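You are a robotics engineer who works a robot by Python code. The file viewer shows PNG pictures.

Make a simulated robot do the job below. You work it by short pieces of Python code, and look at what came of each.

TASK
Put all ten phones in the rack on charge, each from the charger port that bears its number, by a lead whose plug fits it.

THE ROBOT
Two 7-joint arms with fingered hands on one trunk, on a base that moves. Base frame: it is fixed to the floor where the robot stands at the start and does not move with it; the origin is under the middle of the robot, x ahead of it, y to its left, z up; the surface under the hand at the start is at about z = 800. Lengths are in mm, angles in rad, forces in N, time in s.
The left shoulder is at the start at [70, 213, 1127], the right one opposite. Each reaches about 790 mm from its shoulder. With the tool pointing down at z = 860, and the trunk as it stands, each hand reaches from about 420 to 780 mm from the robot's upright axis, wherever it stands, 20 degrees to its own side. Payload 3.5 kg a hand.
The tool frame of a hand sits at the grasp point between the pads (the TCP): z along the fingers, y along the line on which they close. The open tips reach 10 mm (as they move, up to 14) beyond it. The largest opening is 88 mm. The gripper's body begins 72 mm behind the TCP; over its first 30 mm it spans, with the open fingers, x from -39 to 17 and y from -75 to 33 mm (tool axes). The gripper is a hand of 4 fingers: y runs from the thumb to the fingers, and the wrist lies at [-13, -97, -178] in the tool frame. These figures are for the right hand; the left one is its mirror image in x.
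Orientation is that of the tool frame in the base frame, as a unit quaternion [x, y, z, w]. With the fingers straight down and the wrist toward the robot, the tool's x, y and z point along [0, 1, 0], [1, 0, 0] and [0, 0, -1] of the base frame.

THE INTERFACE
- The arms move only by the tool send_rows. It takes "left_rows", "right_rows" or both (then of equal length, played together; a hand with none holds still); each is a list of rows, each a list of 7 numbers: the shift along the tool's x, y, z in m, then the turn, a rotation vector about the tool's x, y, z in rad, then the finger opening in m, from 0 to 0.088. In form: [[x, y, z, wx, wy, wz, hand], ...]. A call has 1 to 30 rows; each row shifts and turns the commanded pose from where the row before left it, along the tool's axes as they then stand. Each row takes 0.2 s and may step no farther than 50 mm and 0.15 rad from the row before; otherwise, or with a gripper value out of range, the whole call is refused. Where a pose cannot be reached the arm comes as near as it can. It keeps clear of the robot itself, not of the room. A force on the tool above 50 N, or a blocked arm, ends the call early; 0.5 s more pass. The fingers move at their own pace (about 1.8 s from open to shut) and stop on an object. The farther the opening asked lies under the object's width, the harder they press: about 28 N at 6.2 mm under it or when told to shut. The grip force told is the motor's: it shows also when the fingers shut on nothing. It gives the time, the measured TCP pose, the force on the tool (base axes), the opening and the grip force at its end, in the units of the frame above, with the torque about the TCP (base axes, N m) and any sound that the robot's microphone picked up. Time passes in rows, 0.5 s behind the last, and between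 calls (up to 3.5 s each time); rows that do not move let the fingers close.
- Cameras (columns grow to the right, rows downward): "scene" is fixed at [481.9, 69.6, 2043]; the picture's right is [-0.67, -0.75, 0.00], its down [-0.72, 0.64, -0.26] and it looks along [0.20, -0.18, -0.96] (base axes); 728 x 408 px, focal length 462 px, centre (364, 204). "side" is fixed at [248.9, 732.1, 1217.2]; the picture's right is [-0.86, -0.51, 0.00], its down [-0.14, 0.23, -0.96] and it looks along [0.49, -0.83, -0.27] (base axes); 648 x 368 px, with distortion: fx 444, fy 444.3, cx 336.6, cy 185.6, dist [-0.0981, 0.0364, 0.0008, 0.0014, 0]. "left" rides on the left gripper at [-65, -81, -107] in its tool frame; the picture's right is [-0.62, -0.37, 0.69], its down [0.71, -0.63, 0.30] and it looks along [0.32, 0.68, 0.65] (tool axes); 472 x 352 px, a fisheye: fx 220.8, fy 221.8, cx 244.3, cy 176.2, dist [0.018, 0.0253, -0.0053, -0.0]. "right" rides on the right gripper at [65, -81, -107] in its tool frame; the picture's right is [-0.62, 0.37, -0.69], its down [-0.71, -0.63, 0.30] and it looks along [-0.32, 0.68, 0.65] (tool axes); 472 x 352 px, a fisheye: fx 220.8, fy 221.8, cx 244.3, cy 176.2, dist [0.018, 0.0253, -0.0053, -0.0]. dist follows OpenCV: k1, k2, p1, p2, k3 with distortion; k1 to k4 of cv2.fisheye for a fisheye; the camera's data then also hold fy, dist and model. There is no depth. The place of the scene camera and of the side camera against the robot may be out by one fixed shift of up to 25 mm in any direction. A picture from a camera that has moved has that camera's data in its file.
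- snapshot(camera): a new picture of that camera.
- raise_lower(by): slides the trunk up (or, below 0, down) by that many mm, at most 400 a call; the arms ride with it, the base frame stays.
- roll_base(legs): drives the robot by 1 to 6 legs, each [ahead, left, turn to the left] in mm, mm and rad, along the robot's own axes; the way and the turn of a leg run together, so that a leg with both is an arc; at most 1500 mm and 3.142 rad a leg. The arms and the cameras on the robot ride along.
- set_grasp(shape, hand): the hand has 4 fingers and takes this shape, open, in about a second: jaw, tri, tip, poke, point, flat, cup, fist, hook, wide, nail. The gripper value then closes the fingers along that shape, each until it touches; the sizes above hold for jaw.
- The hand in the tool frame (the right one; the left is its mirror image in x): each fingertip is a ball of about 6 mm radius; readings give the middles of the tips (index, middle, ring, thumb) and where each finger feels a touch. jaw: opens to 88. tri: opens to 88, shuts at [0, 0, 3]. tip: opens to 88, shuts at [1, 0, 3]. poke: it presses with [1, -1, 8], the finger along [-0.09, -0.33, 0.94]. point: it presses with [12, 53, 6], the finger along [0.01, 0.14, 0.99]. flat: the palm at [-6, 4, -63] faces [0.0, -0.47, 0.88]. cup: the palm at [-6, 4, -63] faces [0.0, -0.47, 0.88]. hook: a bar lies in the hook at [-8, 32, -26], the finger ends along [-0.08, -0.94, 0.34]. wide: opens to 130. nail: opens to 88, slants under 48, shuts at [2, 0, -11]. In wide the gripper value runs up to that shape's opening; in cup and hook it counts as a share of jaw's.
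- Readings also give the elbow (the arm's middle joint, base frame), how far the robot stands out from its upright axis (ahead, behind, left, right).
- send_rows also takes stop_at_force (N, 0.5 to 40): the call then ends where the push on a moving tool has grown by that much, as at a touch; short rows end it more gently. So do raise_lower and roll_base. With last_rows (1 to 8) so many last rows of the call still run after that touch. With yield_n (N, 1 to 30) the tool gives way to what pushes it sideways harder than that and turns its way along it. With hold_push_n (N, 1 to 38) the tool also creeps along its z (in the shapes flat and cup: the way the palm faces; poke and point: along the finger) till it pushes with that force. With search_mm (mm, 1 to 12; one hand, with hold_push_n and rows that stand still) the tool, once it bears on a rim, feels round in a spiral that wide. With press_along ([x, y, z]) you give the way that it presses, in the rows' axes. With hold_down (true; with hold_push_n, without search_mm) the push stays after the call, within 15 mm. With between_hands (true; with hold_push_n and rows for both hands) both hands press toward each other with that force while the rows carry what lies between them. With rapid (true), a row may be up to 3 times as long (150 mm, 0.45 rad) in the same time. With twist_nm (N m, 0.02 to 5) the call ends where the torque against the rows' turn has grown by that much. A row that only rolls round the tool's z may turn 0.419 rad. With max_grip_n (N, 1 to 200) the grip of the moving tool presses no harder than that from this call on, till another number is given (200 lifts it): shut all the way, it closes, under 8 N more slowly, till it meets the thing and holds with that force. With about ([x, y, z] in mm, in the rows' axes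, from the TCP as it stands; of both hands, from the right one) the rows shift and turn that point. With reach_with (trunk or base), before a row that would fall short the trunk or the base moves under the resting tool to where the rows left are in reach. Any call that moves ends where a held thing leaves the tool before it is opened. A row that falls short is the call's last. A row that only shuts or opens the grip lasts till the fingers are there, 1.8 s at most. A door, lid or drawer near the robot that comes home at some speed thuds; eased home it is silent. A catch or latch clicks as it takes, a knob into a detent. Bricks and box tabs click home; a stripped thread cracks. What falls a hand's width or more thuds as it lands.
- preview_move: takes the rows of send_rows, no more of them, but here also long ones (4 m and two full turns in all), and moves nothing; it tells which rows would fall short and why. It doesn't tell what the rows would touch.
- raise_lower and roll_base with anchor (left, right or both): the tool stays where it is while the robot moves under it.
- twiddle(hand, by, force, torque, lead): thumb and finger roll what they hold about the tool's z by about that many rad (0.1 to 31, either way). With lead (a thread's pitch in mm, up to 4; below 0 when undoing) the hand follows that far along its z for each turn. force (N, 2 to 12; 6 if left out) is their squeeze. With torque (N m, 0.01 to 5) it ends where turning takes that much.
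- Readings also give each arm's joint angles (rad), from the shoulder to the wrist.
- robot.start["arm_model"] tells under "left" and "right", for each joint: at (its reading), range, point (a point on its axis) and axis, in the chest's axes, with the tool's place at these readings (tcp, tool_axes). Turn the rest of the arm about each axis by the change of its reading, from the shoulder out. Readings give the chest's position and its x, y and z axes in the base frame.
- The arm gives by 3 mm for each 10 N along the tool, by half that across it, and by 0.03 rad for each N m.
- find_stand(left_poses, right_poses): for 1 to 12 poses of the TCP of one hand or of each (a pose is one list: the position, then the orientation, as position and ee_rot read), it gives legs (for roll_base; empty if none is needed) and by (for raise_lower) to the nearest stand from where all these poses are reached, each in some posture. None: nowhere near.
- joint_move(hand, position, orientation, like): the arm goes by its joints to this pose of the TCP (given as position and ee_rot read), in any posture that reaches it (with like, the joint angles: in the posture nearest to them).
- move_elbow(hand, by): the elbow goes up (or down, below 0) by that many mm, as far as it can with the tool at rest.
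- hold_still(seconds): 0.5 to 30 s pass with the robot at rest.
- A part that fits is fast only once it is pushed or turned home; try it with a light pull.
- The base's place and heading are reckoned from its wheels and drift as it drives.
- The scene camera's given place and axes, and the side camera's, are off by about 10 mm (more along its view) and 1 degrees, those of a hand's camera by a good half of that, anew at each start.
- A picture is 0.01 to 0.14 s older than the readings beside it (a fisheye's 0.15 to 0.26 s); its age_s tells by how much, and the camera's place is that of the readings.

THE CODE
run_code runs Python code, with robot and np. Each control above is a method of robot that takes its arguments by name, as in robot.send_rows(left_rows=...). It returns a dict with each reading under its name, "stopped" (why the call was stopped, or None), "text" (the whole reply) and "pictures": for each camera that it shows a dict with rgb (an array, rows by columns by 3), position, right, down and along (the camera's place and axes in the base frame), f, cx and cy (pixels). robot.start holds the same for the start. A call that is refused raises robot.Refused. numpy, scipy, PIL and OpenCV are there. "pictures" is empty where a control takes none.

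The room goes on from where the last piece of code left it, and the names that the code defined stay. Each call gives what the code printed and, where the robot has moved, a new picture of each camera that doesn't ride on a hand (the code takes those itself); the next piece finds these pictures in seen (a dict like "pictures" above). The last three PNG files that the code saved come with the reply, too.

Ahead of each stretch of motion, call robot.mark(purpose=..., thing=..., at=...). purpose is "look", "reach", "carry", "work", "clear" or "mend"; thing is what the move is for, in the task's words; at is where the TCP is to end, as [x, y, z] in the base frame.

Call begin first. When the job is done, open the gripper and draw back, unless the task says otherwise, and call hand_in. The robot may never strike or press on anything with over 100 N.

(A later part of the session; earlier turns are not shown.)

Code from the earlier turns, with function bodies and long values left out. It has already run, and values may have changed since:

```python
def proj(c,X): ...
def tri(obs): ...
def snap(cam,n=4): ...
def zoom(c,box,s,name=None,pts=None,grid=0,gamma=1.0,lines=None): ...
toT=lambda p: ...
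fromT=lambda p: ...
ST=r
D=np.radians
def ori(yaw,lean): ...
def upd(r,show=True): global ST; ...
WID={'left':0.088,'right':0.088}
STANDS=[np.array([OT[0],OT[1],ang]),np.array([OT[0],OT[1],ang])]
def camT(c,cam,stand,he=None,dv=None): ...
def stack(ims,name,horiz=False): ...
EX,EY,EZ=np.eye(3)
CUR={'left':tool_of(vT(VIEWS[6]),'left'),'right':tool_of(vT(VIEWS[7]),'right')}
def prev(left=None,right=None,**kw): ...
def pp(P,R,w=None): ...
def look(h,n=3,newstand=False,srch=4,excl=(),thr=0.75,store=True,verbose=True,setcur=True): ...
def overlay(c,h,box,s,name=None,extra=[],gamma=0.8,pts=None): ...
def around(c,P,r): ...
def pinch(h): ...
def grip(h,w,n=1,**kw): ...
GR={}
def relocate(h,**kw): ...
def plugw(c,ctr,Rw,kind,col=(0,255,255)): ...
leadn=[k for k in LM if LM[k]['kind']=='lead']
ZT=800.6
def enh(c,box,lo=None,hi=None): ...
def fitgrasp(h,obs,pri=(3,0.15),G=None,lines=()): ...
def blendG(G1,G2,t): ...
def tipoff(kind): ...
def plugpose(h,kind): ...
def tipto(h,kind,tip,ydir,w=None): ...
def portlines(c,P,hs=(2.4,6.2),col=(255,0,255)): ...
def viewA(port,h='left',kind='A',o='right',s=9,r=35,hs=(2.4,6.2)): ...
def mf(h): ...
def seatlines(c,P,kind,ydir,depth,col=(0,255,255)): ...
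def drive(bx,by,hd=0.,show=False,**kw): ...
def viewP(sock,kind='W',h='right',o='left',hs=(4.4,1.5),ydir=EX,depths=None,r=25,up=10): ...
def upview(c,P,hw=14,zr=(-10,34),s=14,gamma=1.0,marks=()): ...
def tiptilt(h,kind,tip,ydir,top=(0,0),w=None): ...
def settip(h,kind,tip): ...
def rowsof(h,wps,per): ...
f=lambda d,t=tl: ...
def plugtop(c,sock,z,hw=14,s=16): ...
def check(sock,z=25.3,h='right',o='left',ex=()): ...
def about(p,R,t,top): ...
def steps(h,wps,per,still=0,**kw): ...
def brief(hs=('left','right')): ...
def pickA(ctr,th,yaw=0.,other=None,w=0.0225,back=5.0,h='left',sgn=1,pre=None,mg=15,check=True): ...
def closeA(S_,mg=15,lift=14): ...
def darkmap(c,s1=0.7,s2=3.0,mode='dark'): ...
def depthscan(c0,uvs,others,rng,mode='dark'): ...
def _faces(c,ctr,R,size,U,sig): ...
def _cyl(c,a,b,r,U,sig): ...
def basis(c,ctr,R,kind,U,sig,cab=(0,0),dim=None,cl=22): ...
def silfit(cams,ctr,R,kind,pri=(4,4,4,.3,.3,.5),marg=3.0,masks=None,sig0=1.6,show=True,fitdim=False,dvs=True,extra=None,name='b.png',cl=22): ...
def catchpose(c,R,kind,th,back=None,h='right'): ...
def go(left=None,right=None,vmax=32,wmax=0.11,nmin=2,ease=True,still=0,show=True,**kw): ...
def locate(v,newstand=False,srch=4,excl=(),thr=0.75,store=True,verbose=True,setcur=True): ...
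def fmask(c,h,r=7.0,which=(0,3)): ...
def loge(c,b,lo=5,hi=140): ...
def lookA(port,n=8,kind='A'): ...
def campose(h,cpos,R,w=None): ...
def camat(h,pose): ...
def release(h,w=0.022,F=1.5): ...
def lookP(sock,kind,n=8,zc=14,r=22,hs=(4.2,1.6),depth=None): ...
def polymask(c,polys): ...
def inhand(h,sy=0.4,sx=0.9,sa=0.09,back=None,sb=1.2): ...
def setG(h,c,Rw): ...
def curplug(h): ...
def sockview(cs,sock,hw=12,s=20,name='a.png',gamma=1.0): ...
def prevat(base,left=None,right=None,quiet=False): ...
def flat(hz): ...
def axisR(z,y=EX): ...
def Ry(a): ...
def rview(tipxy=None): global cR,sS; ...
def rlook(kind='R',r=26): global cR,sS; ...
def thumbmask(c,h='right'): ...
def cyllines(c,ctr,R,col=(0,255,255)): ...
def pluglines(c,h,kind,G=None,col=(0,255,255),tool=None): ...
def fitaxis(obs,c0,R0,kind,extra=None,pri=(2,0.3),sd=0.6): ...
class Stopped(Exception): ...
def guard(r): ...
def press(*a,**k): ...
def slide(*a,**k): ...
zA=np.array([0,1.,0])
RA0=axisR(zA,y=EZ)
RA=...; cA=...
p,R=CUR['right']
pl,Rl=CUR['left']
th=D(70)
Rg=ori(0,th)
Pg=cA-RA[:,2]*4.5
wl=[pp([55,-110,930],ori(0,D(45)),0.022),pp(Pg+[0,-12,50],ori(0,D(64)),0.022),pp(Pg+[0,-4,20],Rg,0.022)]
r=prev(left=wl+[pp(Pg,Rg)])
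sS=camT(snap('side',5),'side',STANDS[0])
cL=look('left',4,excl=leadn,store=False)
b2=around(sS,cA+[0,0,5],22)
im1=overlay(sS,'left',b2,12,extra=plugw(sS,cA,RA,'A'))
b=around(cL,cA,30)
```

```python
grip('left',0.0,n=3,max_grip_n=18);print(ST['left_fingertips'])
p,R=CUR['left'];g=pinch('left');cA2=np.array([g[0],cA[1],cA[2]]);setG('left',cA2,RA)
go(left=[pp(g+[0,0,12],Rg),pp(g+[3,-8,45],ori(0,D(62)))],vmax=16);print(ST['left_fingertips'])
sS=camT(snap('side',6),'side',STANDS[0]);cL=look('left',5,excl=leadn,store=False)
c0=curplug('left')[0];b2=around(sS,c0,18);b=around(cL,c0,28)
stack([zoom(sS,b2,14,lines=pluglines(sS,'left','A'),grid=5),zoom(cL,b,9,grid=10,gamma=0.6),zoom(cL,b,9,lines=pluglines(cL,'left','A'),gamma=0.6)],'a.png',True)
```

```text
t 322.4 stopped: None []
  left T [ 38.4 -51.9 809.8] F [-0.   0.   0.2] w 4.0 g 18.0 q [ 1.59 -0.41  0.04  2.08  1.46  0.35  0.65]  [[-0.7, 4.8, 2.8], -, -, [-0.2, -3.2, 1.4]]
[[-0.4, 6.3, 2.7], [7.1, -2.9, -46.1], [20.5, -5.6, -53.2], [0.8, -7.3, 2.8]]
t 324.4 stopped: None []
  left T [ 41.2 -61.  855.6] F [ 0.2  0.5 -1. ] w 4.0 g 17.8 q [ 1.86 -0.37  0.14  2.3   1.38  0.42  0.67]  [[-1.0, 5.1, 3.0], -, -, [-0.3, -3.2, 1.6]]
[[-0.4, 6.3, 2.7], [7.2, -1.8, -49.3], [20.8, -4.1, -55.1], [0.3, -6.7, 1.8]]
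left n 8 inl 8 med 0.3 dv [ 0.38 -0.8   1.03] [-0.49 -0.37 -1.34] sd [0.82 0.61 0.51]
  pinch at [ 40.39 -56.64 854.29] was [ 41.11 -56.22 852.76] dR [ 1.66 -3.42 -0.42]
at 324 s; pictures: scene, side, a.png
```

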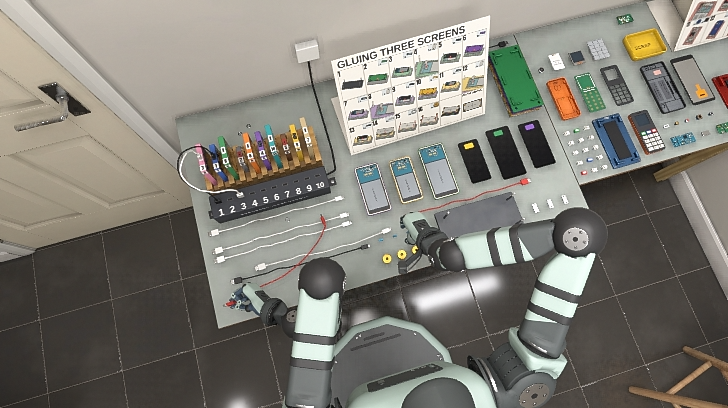

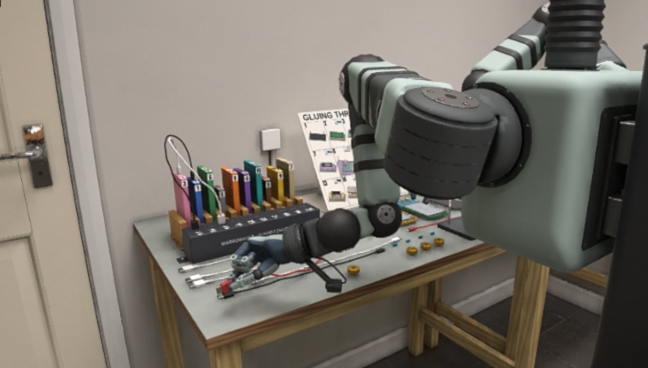

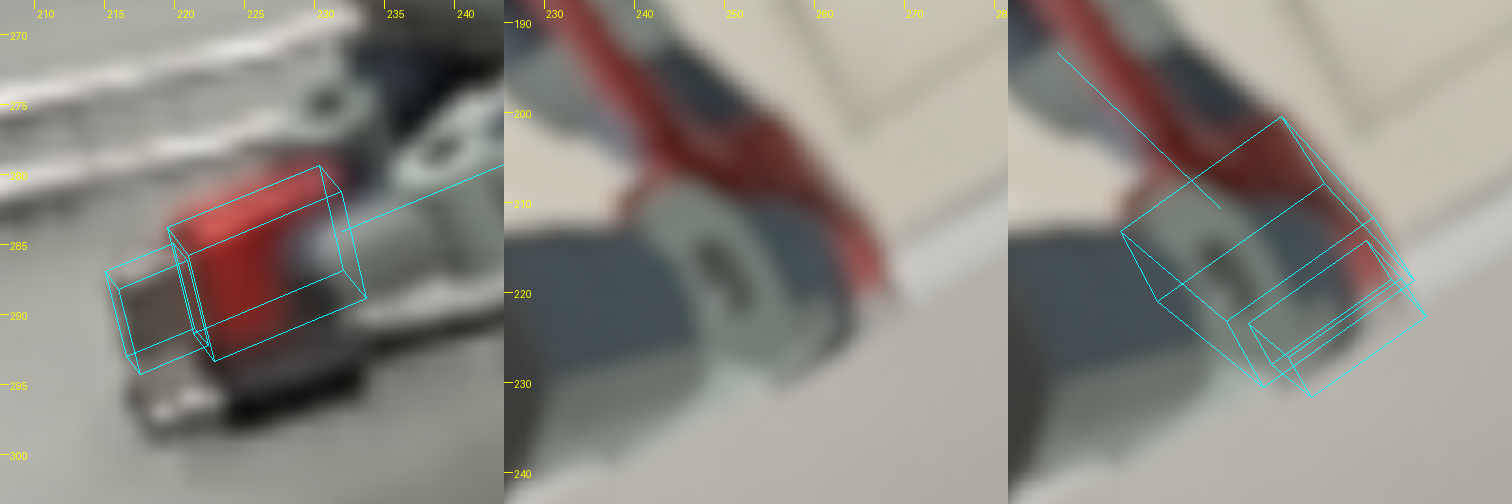

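```python
c0,R0=curplug('left');o,Rp=GR['left'];GR['left']=(o+np.array([0,0.8,-1.2]),Rp)
wl=[pp([70,-110,930],ori(D(5),D(48))),pp([115,-200,1030],ori(D(18),D(32))),pp([130,-240,1085],ori(D(26),D(25))),pp([130,-245,1108],ori(D(28),D(24)))]
wr=[pp([84,-520,906],ori(0,D(8))),pp([90,-500,903],ori(D(-5),D(12))),pp([100,-470,895],ori(D(-12),D(22))),pp([105,-450,890],ori(D(-18),D(28)))]
r=prev(left=wl,right=wr)
if 'every row' in r['text']:
    robot.mark(purpose='mend',thing='red lead, hung up for a new grip on its round plug',at=fromT(wl[-1][0]).tolist())
    go(left=wl,right=wr,vmax=17,wmax=0.07,still=5)
    sS=camT(snap('side',4),'side',STANDS[0]);sC=camT(snap('scene',4),'scene',STANDS[0]);cL=look('left',4,excl=leadn,store=False);cR=look('right',4,excl=leadn,store=False)
    stack([zoom(cL,(0,0,472,352),1.6,grid=50),zoom(cR,(0,0,472,352),1.6,grid=50)],'c.png',True)
```

```text
13 ['every row is in reach']
t 329.9 stopped: None []
  left T [ 131.1 -245.3 1110.1] F [ 0.  -0.1 -0.2] w 4.0 g 17.3 q [ 2.74 -0.16  0.64  1.68  1.21 -0.61  0.03]  [[0.0, 4.6, 3.2], -, -, [0.5, -2.5, 1.6]]
  right T [ 104.5 -452.6  894.3] F [ 0.2 -0.  -0.2] w 23.9 g 0.1 q [2.12 0.32 0.87 2.29 0.86 0.7  0.71] 
left n 22 inl 20 med 0.19 dv [0.15 0.41 1.61] [0.09 3.03 1.11] sd [0.54 0.57 0.52]
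  pinch at [ 129.51 -242.81 1106.76] was [ 130. -245. 1108.] dR [ 5.34  2.36 -2.17]
right n 24 inl 24 med 0.13 dv [ 0.96  0.85 -1.43] [-1.35  2.88 -1.21] sd [0.24 0.26 0.25]
  pinch at [ 106.07 -449.42  889.46] was [ 105. -450.  890.] dR [-5.52  3.12  3.93]
at 333 s; pictures: scene, side, c.png
```

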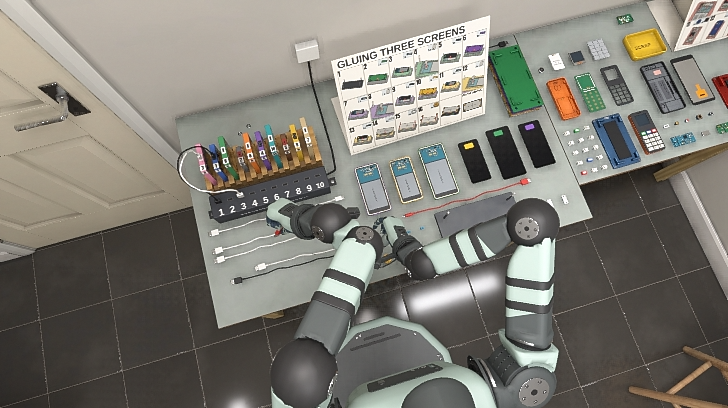

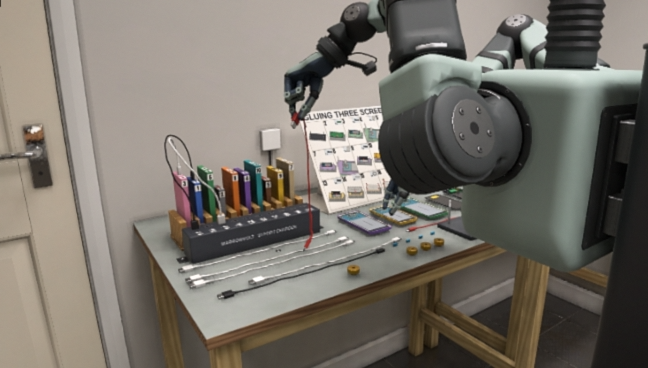

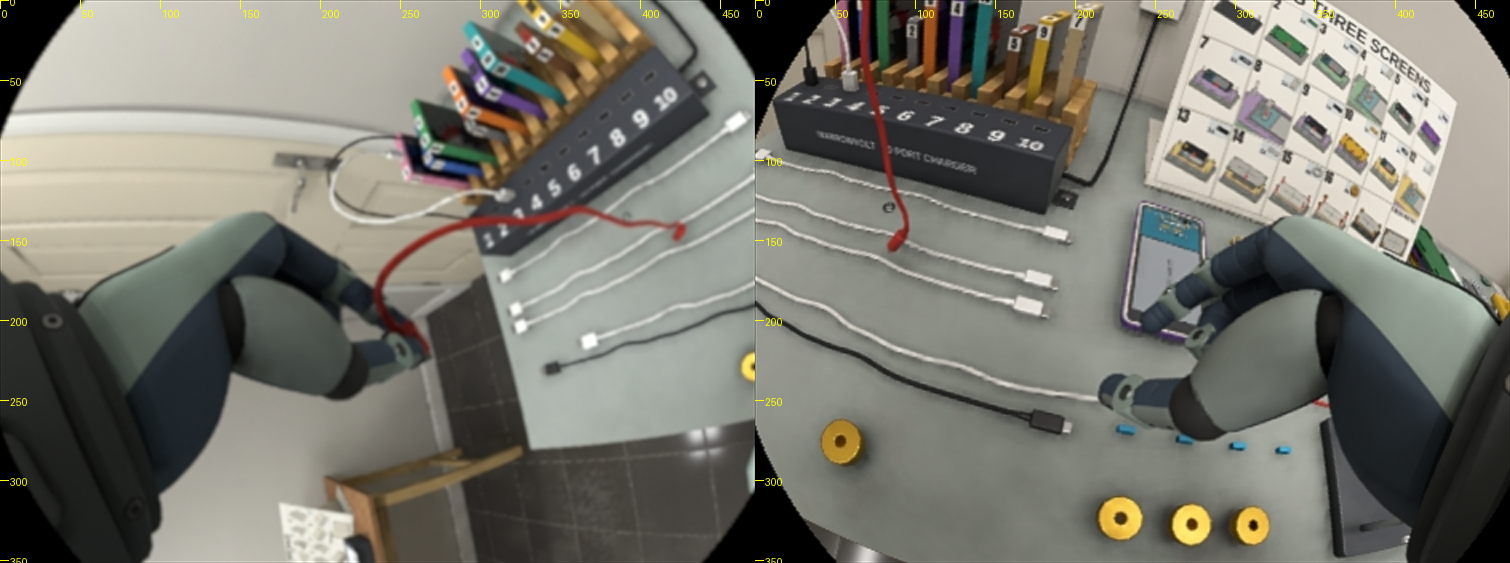

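```python
old=(sS,cR,cL)
sS=camT(snap('side',4),'side',STANDS[0]);cL=look('left',4,excl=leadn,store=False,verbose=False);cR=look('right',4,excl=leadn,store=False,verbose=False)
P0,e=tri([(old[0],(307,243)),(old[1],(88,151)),(old[2],(424,145))]);print(P0,e)
stack([stack([zoom(c,around(c,P0,20),10,grid=5) for c in cs],None,True) for cs in(old,(sS,cR,cL))],'a.png')
```

```text
[ 179.33 -287.32  824.04] [array([0.5, 0.2]), array([ 2.8, -0.9]), array([-1.4,  1.9])]
at 333 s; pictures: a.png
```

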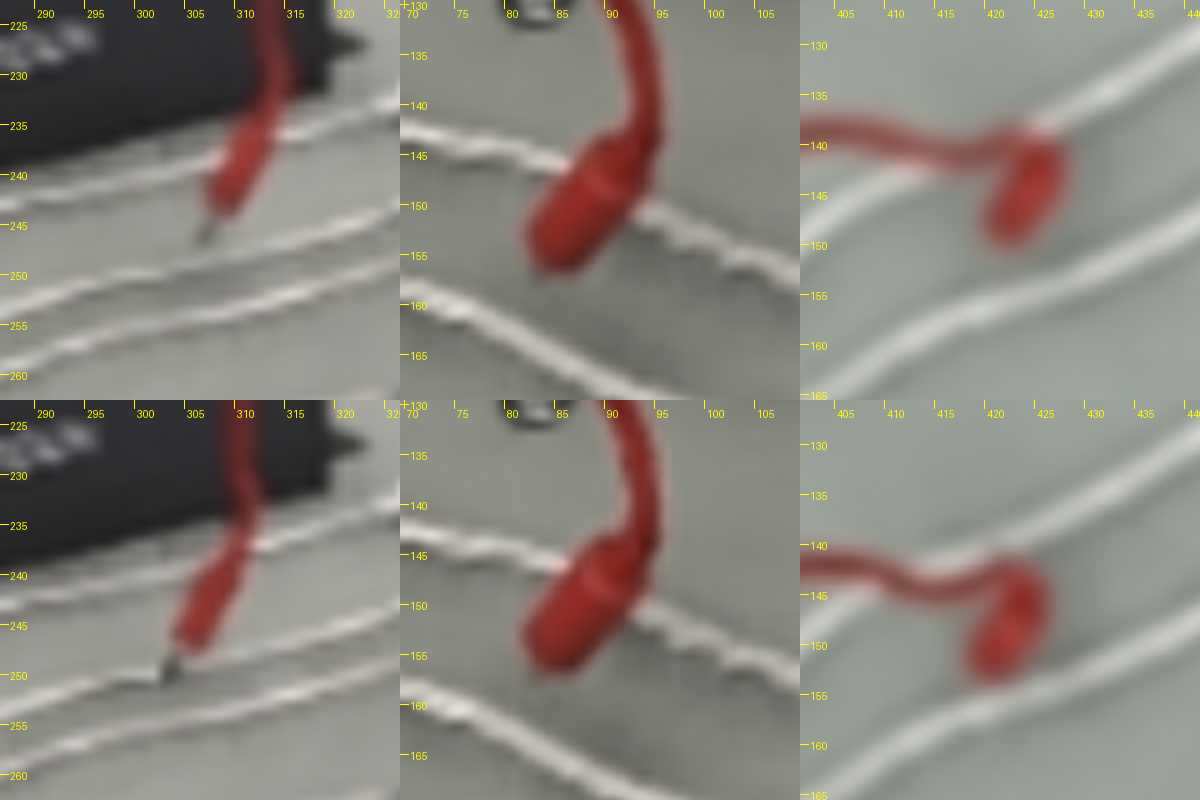

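```python
old=(sS,cR,cL)
r=robot.hold_still(seconds=0.7);upd(r,False)
cR=look('right',4,excl=leadn,store=False,verbose=False);sS=camT(snap('side',4),'side',STANDS[0]);cL=look('left',4,excl=leadn,store=False,verbose=False)
stack([stack([zoom(c,around(c,P0,20),10,grid=5) for c in cs],None,True) for cs in(old,(sS,cR,cL))],'a.png')
```

```text
at 333 s; pictures: scene, side, a.png
```

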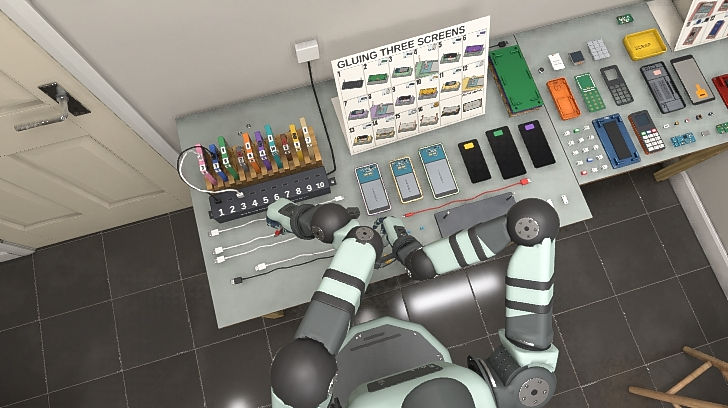

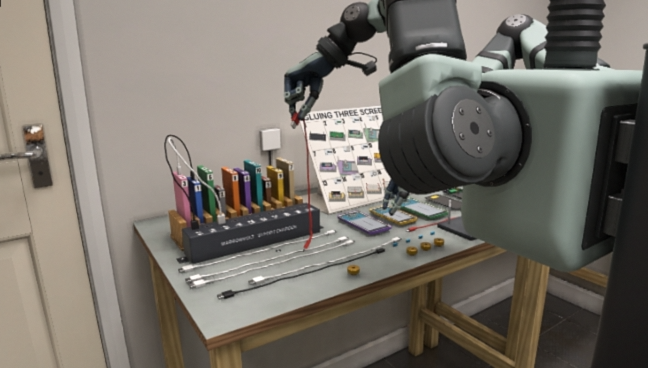

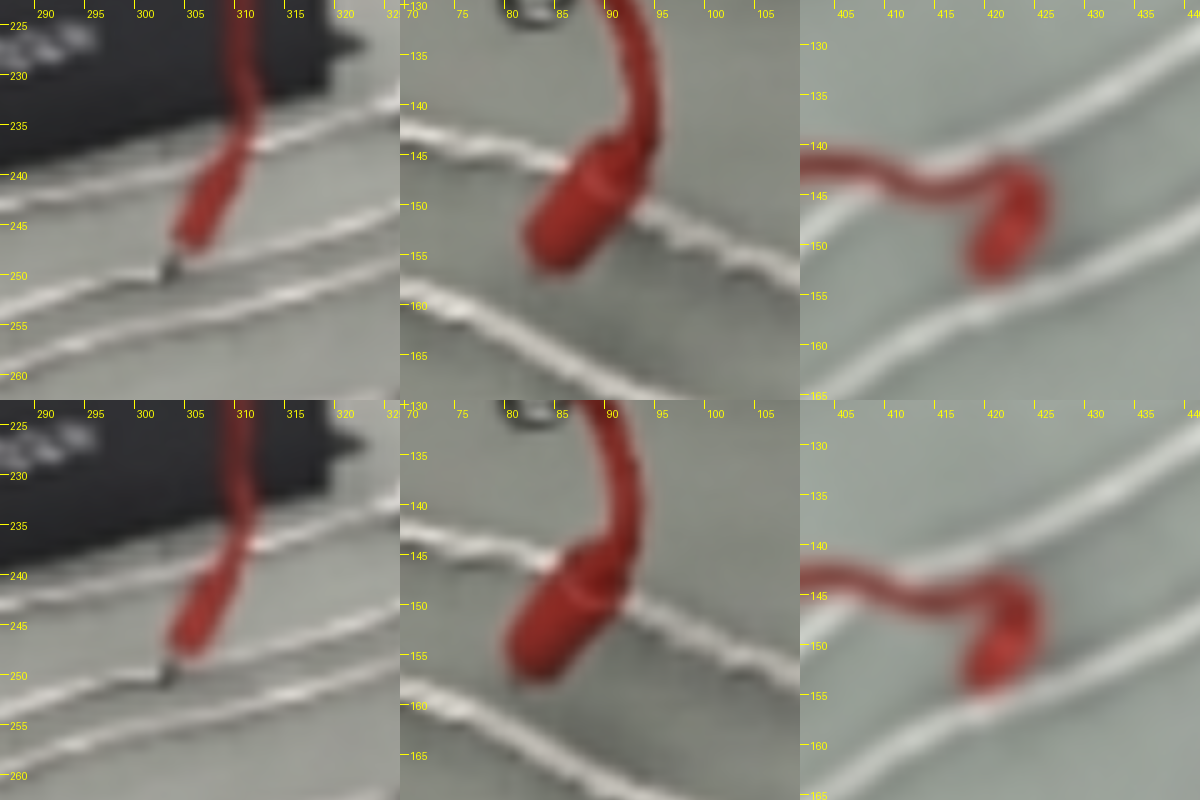

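```python
P0,e=tri([(sS,(306.3,244)),(cR,(85,151.5)),(cL,(421,150.5))]);K0_,e2=tri([(sS,(311,235)),(cR,(92.5,141.5)),(cL,(422,144.5))]);T0,e3=tri([(sS,(302.6,250.5)),(cR,(81.5,157.5))]);print(P0,e,K0_,e2,T0)
ax=P0-K0_;ax/=np.linalg.norm(ax);print(ax)
cP,RP=silfit([(cR,1),(sS,0.8),(cL,0.7)],P0,axisR(ax),'R',pri=(3,3,3,.2,.2,.01),cl=9)
print('tip',cP+RP[:,2]*18)
print(depthscan(cR,[(92.5,138),(91,130),(86,115),(80,95),(75,70),(71,45)],[sS,cL],(100,300),'red').round(0))
```

```text
[ 175.39 -282.25  824.57] [array([0.1, 0.1]), array([ 0.4, -0.3]), array([-0.2,  0.3])] [ 177.85 -294.15  842.25] [array([-0.6, -0. ]), array([-0.2, -0.7]), array([1.3, 0.2])] [ 175.53 -272.9   811.26]
[-0.11  0.55 -0.82]
ctr [ 175.4  -283.72  825.48] axis [-0.09  0.6  -0.8 ] width dir [ 1.    0.05 -0.08] 
 q [-0.71 -0.17 -1.57] [-1.13  2.82  0.  ] sd [0.16 0.32 0.45] [1.16 0.62 0.57] dim [ 7.9  7.9 20. ] px [-0.01 -0.01  0.03  0.02 -0.01 -0.01] cost 99.6
tip [ 173.7  -272.99  811.12]
[[ 177. -296.  847.]
 [ 178. -296.  858.]
 [ 165. -304.  889.]
 [ 157. -308.  915.]
 [ 151. -312.  940.]
 [ 147. -316.  960.]]
at 333 s; pictures: b.png
```

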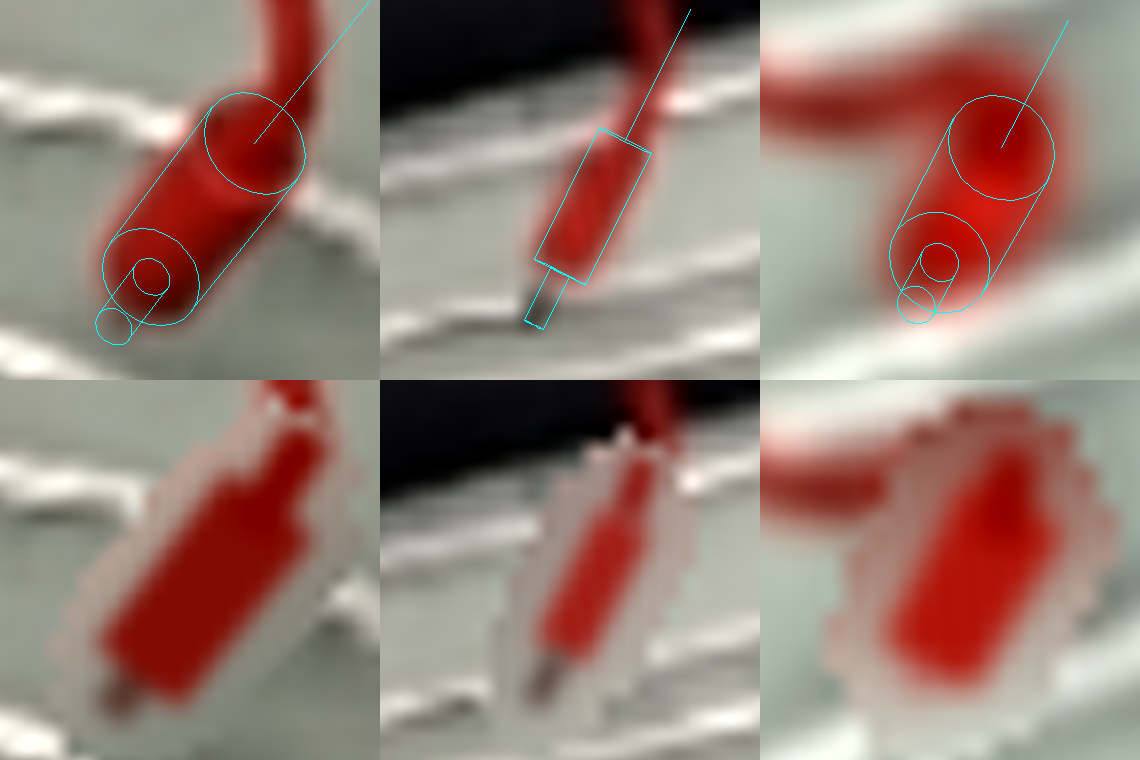

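```python
RP=axisR(RP[:,2]);Pg,Rt=catchpose(cP,RP,'R',D(94),back=13.5);Rt=Ry(D(-4))@Rt;print(Pg,Rt)
w=[pp([150,-360,875],ori(D(-6),D(36)),0.024),pp(Pg-14*Rt[:,2]-5*Rt[:,0],Rt,0.022)]
r=prev(right=w+[pp(Pg,Rt)])
if 'every row' in r['text']:
    robot.mark(purpose='mend',thing='round plug of the red lead, gripped by its neck',at=fromT(Pg).tolist())
    go(right=w,vmax=20,wmax=0.08,still=2)
    cR=look('right',6,excl=leadn,store=False);sS=camT(snap('side',6),'side',STANDS[0]);cL=look('left',4,excl=leadn,store=False,verbose=False)
    c2,R2=silfit([(cR,1),(sS,0.8),(cL,0.5)],cP,RP,'R',pri=(3,3,3,.1,.1,.01),cl=9,masks=[fmask(c,'right',r=6.5) for c in(cR,sS,cL)])
    print('pinch in plug frame',R2.T@(pinch('right')-c2))
    b=around(cR,Pg,36);b2=around(sS,Pg,22)
    stack([overlay(loge(cR,0,8,220),'right',b,8,extra=plugw(cR,c2,R2,'R'),pts=proj(cR,[pinch('right')]),gamma=1.2),overlay(enh(sS,b2),'right',b2,13,extra=plugw(sS,c2,R2,'R'))],'a.png',True)
```

```text
[ 176.68 -291.76  836.24] [[-0.04  1.   -0.04]
 [ 0.84  0.06  0.54]
 [ 0.54 -0.01 -0.84]]
8 ['every row is in reach']
t 336.2 stopped: None []
  right T [ 176.6 -305.1  851. ] F [ 0.1  0.1 -0.2] w 22.0 g 0.0 q [1.83 0.12 0.89 1.69 0.33 0.44 0.03] 
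right n 18 inl 17 med 0.24 dv [ 1.14  0.51 -0.25] [-0.45  1.49 -0.83] sd [0.27 0.37 0.35]
  pinch at [ 177.26 -302.44  845.94] was [ 177.41 -303.51  845.33] dR [ 7.84 -2.26 -4.74]
ctr [ 177.23 -280.59  827.68] axis [-0.06  0.67 -0.74] width dir [ 1.    0.04 -0.05] 
 q [ 3.82  1.83 -0.06] [-1.79  5.29 -0.  ] sd [0.29 0.39 0.52] [0.83 0.8  0.57] dim [ 7.9  7.9 20. ] px [-0.    0.01  0.01 -0.01 -0.01 -0.01] cost 182.8
pinch in plug frame [ -3.99  -1.73 -28.14]
at 337 s; pictures: scene, side, b.png, a.png
```

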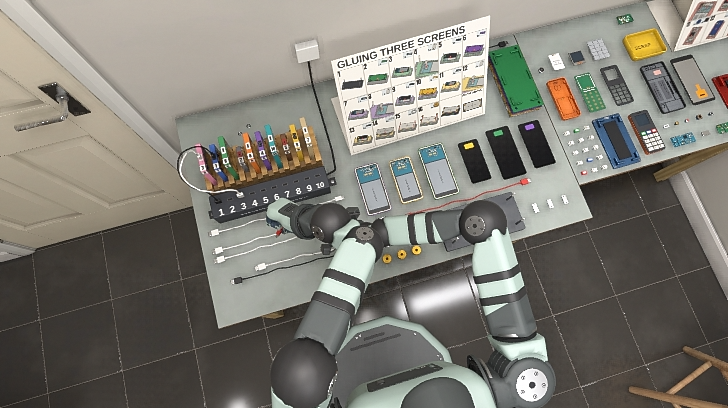

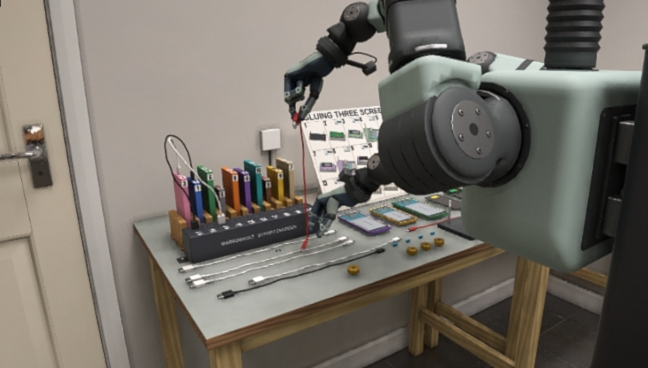

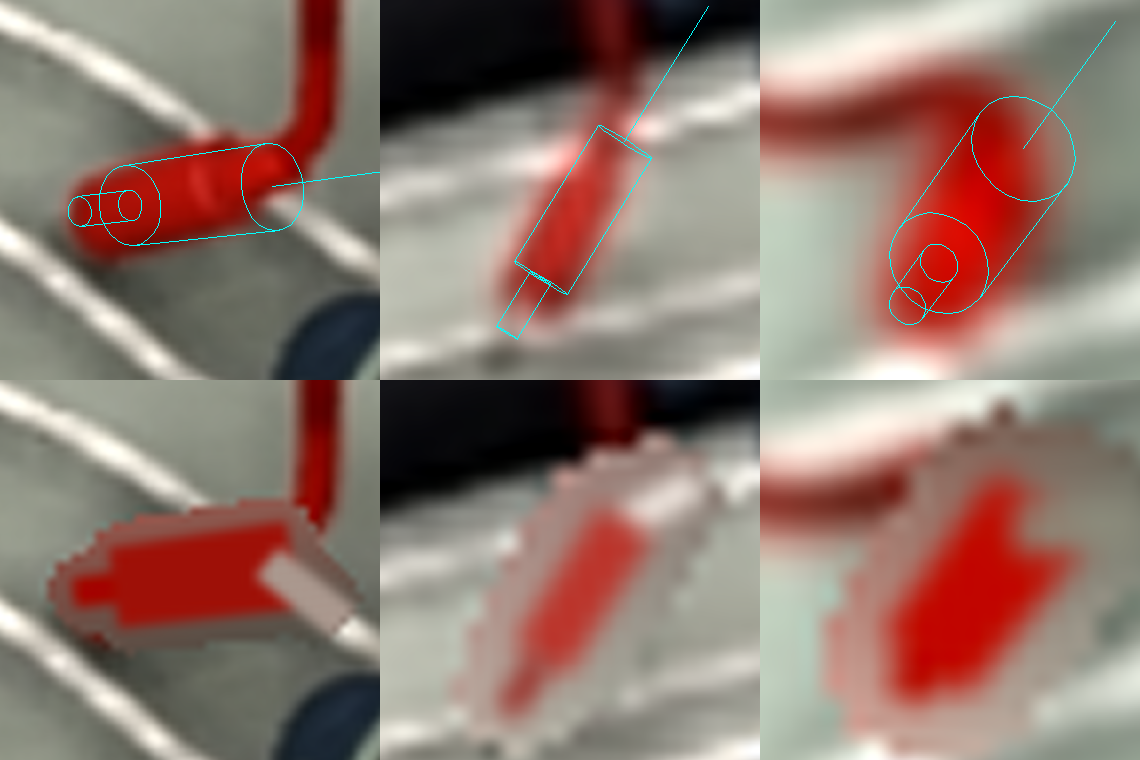

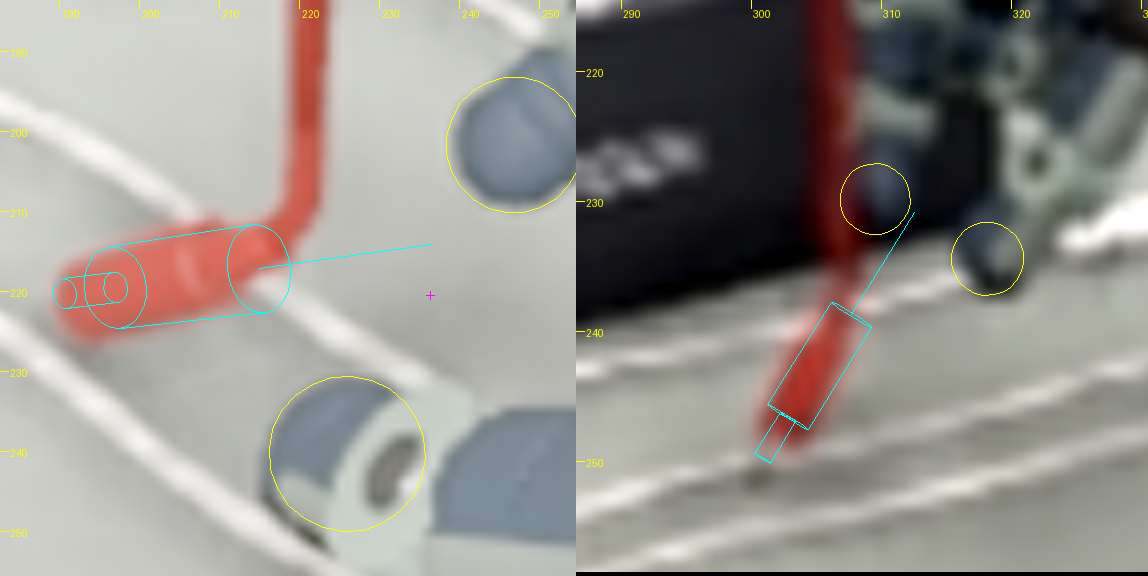

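```python
cR=look('right',6,excl=leadn,store=False,verbose=False);sS=camT(snap('side',6),'side',STANDS[0]);cL=look('left',4,excl=leadn,store=False,verbose=False)
c2,R2=fitaxis([(cR,10,(193,221.3)),(cR,-10,(209.3,216.5)),(sS,18,(300.3,251.5)),(sS,-20,(307.2,235.5)),(cR,-20,(219.3,213))],cP,RP,'R',pri=(8,0.3))
c2,R2=silfit([(cR,1),(sS,0.8),(cL,0.5)],c2,R2,'R',pri=(1.5,1.5,1.5,.05,.05,.01),cl=7,sig0=0.9,masks=[fmask(c,'right',r=6.5) for c in(cR,sS,cL)])
print('pinch in plug frame',R2.T@(pinch('right')-c2))
```

```text
res [-0.2 -0.   0.4 -0.7  0.5  0.5  1.6  0.6 -0.4  0.   0.1  0.8 -0.   0.1 -0. ]
ctr [ 176.1  -277.14  825.27] axis [-0.13  0.59 -0.79] tip [ 173.77 -266.46  810.97]
ctr [ 175.68 -277.2   825.69] axis [-0.15  0.6  -0.79] width dir [ 0.99  0.09 -0.12] 
 q [ 0.2  -0.46 -0.31] [1.29 0.57 0.  ] sd [0.3  0.44 0.58] [0.95 0.7  0.57] dim [ 7.9  7.9 20. ] px [-0.01 -0.02  0.05  0.01  0.   -0.  ] cost 143.6
pinch in plug frame [ -7.77  -3.22 -31.09]
at 337 s; pictures: b.png
```

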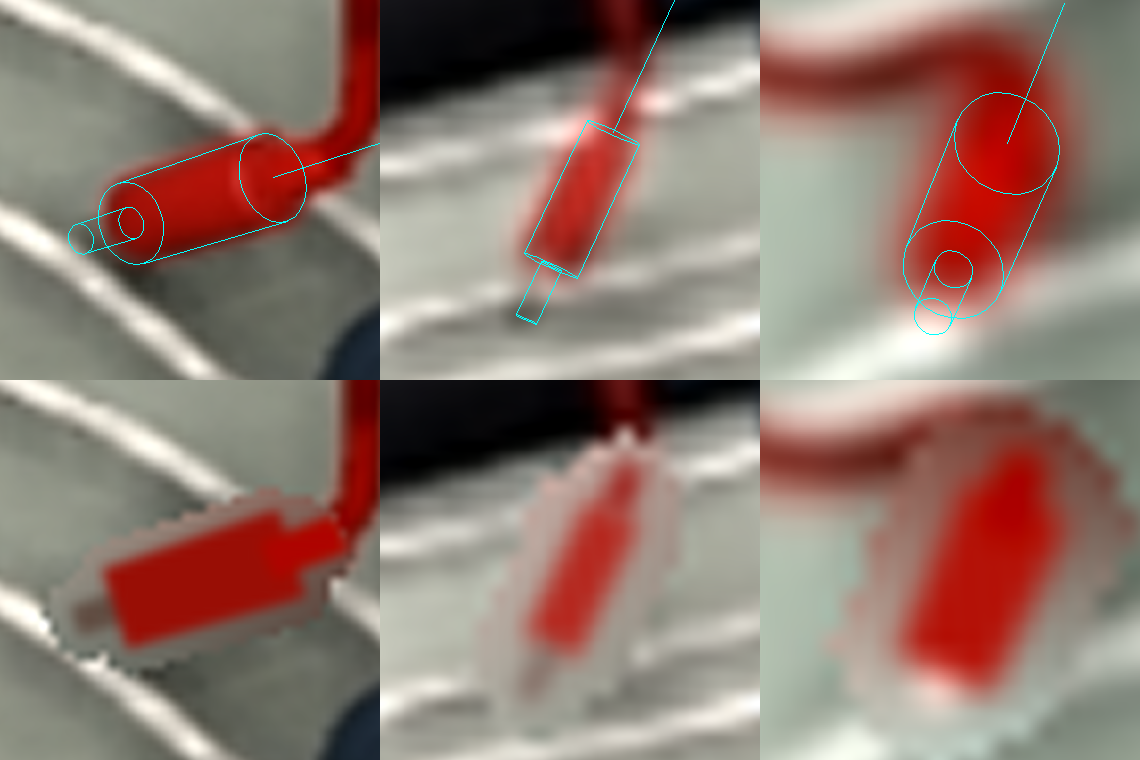

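```python
cP,RP=c2,axisR(R2[:,2]);Pg=cP-RP[:,2]*13.0;Rt=CUR['right'][1]
go(right=[pp(Pg,Rt,0.022)],vmax=6,still=3)
cR=look('right',6,excl=leadn,store=False);sS=camT(snap('side',6),'side',STANDS[0])
b=around(cR,Pg,30);b2=around(sS,Pg,18)
stack([zoom(loge(cR,0,8,220),b,9,grid=5,gamma=1.2),overlay(loge(cR,0,8,220),'right',b,9,extra=plugw(cR,cP,RP,'R'),pts=proj(cR,[pinch('right')]),gamma=1.2),overlay(enh(sS,b2),'right',b2,15,extra=plugw(sS,cP,RP,'R'))],'a.png',True)
print('pinch in plug frame',RP.T@(pinch('right')-cP))
```

```text
t 338.2 stopped: None []
  right T [ 177.2 -289.   840. ] F [-0.1  0.2 -0.1] w 22.0 g 0.0 q [1.8  0.07 0.89 1.63 0.34 0.45 0.04] 
right n 15 inl 14 med 0.2 dv [ 1.06  1.45 -1.02] [ 0.39  0.44 -2.16] sd [0.27 0.35 0.35]
  pinch at [ 177.46 -284.81  835.82] was [ 177.66 -285.    835.9 ] dR [ 0.07 -0.81  0.3 ]
pinch in plug frame [  0.1   -0.16 -12.79]
at 339 s; pictures: scene, side, a.png
```

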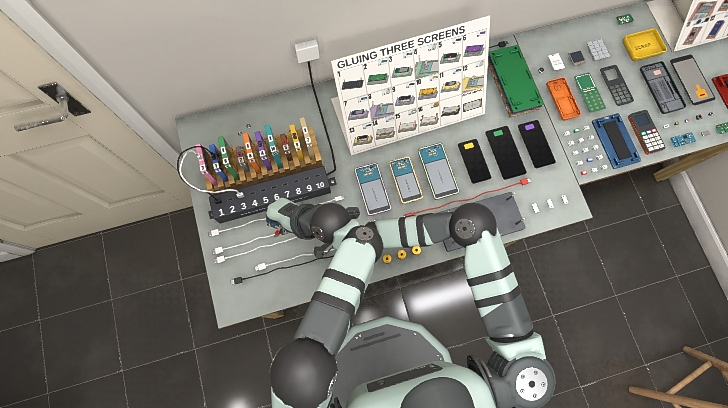

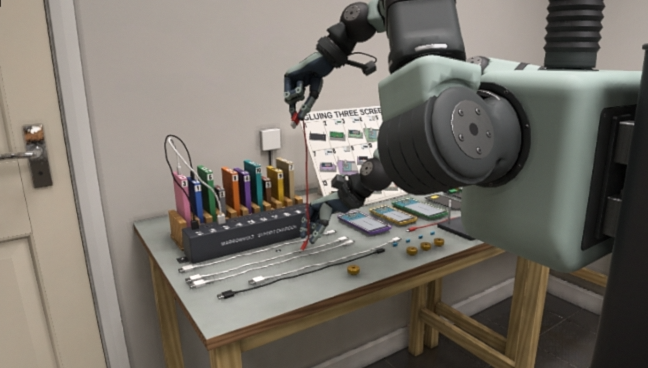

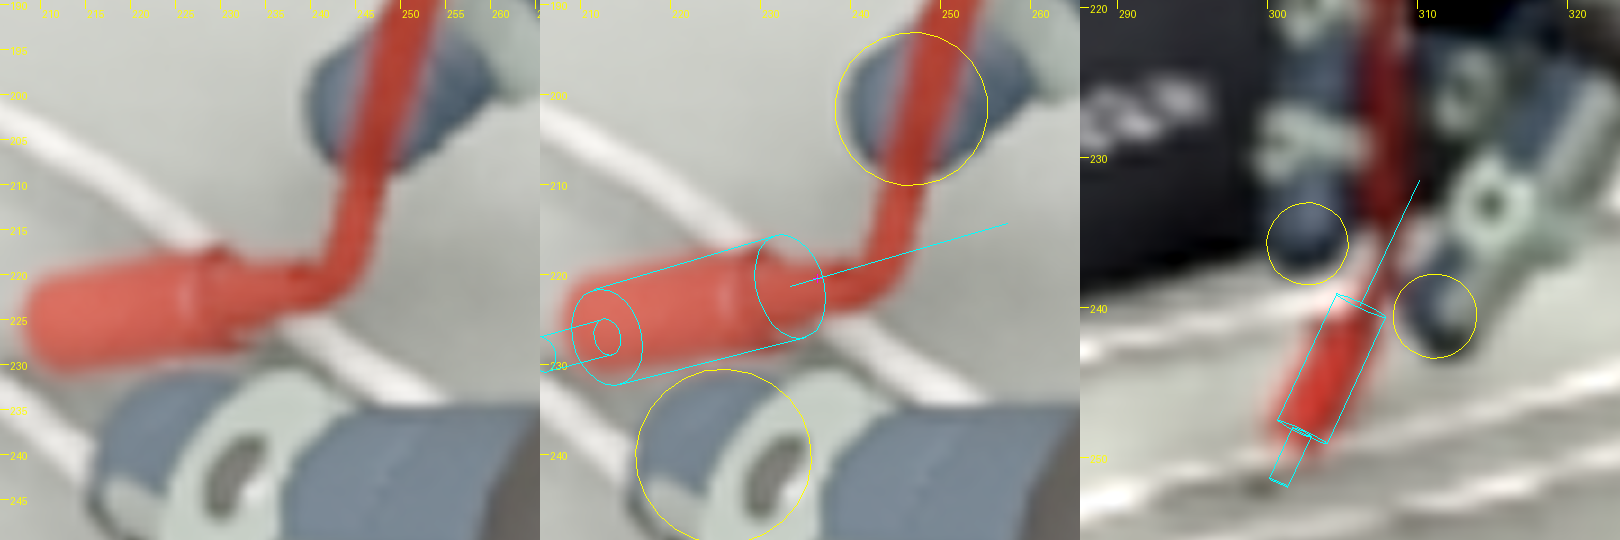

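```python
c2,R2=fitaxis([(cR,10,(211.5,225.3)),(cR,-10,(230.3,223)),(sS,18,(299.6,252)),(sS,-20,(307.2,236)),(cR,-20,(240.5,221.5)),(sS,0,(303.2,245))],cP,RP,'R',pri=(2,0.1))
q=R2.T@(pinch('right')-c2);print('pinch in plug frame',q)
```

```text
res [ 0.   0.2 -0.5 -0.4 -0.1  0.1  1.9  1.2  0.3 -0.6  0.9 -0.4 -0.1  0.8 -0.5 -1.4  0.1]
ctr [ 175.4  -275.53  824.63] axis [-0.01  0.61 -0.79] tip [ 175.13 -264.54  810.38]
pinch in plug frame [ -0.52   1.84 -14.56]
at 339 s; pictures: none, as the robot has not moved
```

```python
p,R=CUR['right'];d=R2@np.array([0.5,-1.0,1.3]);s=R.T@d/1000
r=robot.send_rows(right_rows=[[*map(float,s),0,0,0,0.022],[0,0,0,0,0,0,0.022]]+[[0,0,0,0,0,0,0.]]*5,max_grip_n=4);WID['right']=0.;upd(r,False);brief(['right']);print(ST['right_fingertips'])
CUR['right']=(p+d,R);setG('right',c2,R2);rlook(r=26)
```

```text
t 340.6 stopped: None []
  right T [ 176.3 -286.5  840.5] F [-0.   0.1  0.1] w 0.0 g 2.8 q [1.79 0.06 0.89 1.63 0.34 0.45 0.05]  [[-0.9, 4.6, 4.0], -, -, [-2.3, 0.4, 4.0]]
[[0.6, 7.1, 4.2], [-8.4, -2.8, -44.1], [-20.6, -4.3, -51.5], [0.4, -5.0, 2.8]]
pinch [ 175.74 -283.89  834.68] tip [ 174.41 -264.8   809.95] axis [-0.02  0.61 -0.79]
at 341 s; pictures: scene, side, a.png
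```

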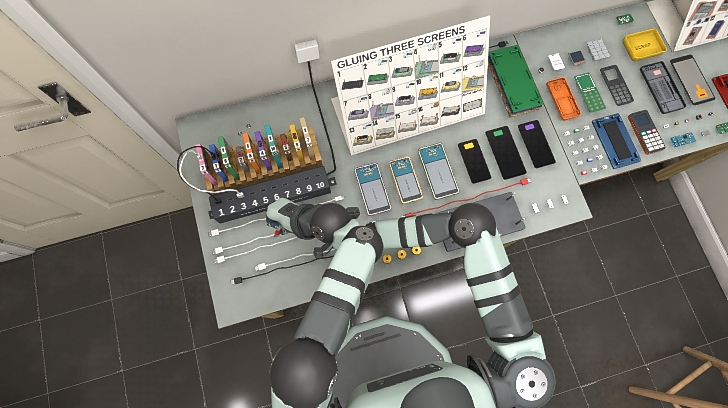

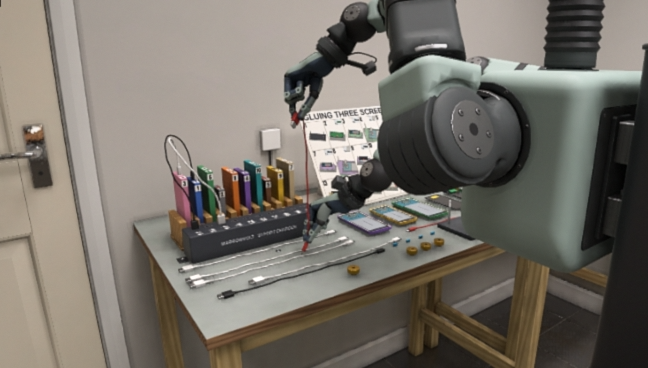

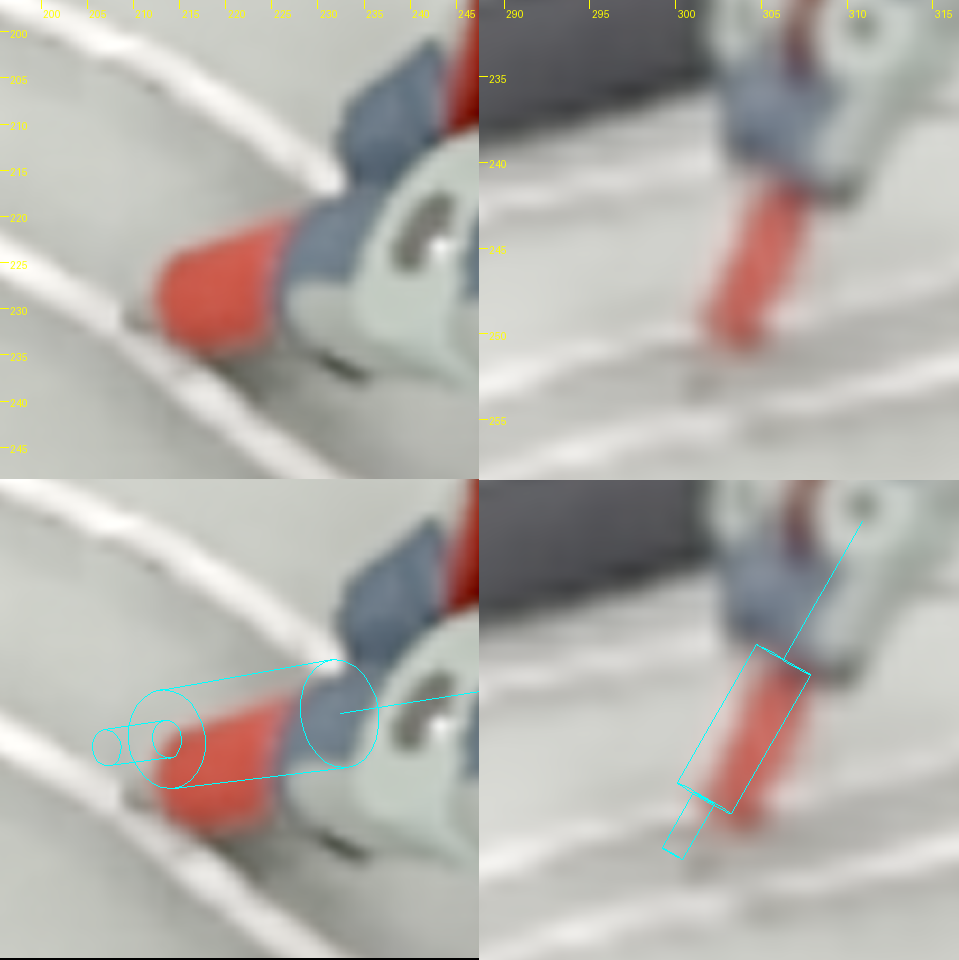

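```python
c0,R0=curplug('right')
cP,RP=fitaxis([(cR,10,(216.5,229.3)),(cR,18,(210.3,231)),(sS,18,(301.3,253.5)),(sS,10,(303.3,250.0))],c0,R0,'R',pri=(2,0.2),extra=inhand('right',sx=1.0,sy=0.6,sa=0.5,back=13.8,sb=1))
setG('right',cP,RP);print('axis in tool',CUR['right'][1].T@RP[:,2],RP.T@(pinch('right')-cP))
spot=np.array([151,-268,ZT])
w=[tiptilt('right','R',spot+[8,0,11],EX,top=(0,D(-12))),tipto('right','R',spot+[0,0,5],EX)];print(w[-1][1][:,2])
r=prev(right=w)
if 'every row' in r['text']:
    guard(go(right=w,vmax=10,wmax=0.08))
    rlook(r=26);print(ST['right_fingertips'])
```

```text
res [-0.3 -1.2  0.   0.8  0.7  0.1 -0.7 -0.   0.5 -0.7 -0.9  0.6 -0.8  0.5  0.5 -0.1  0.2  0.2]
ctr [ 175.63 -277.13  822.31] axis [-0.14  0.46 -0.87] tip [ 173.17 -268.76  806.56]
axis in tool [-0.08 -0.11  0.99] [ -0.15  -1.82 -13.98]
[ 0.11  0.09 -0.99]
7 ['every row is in reach']
t 342.9 stopped: None []
  right T [ 148.  -269.4  842.4] F [ 0.  -1.1 -0.2] w 0.0 g 2.7 q [ 1.85 -0.34  1.04  1.45  1.06  0.42  0.23]  [[-2.5, 4.6, 3.7], -, -, [-2.5, 0.5, 4.3]]
pinch [ 148.62 -267.92  837.  ] tip [ 150.37 -267.9   805.02] axis [-0. -0. -1.]
[[0.6, 7.1, 4.2], [-8.4, -2.8, -44.1], [-20.6, -4.3, -51.5], [-1.0, -3.7, 2.9]]
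at 343 s; pictures: scene, side, a.png
```

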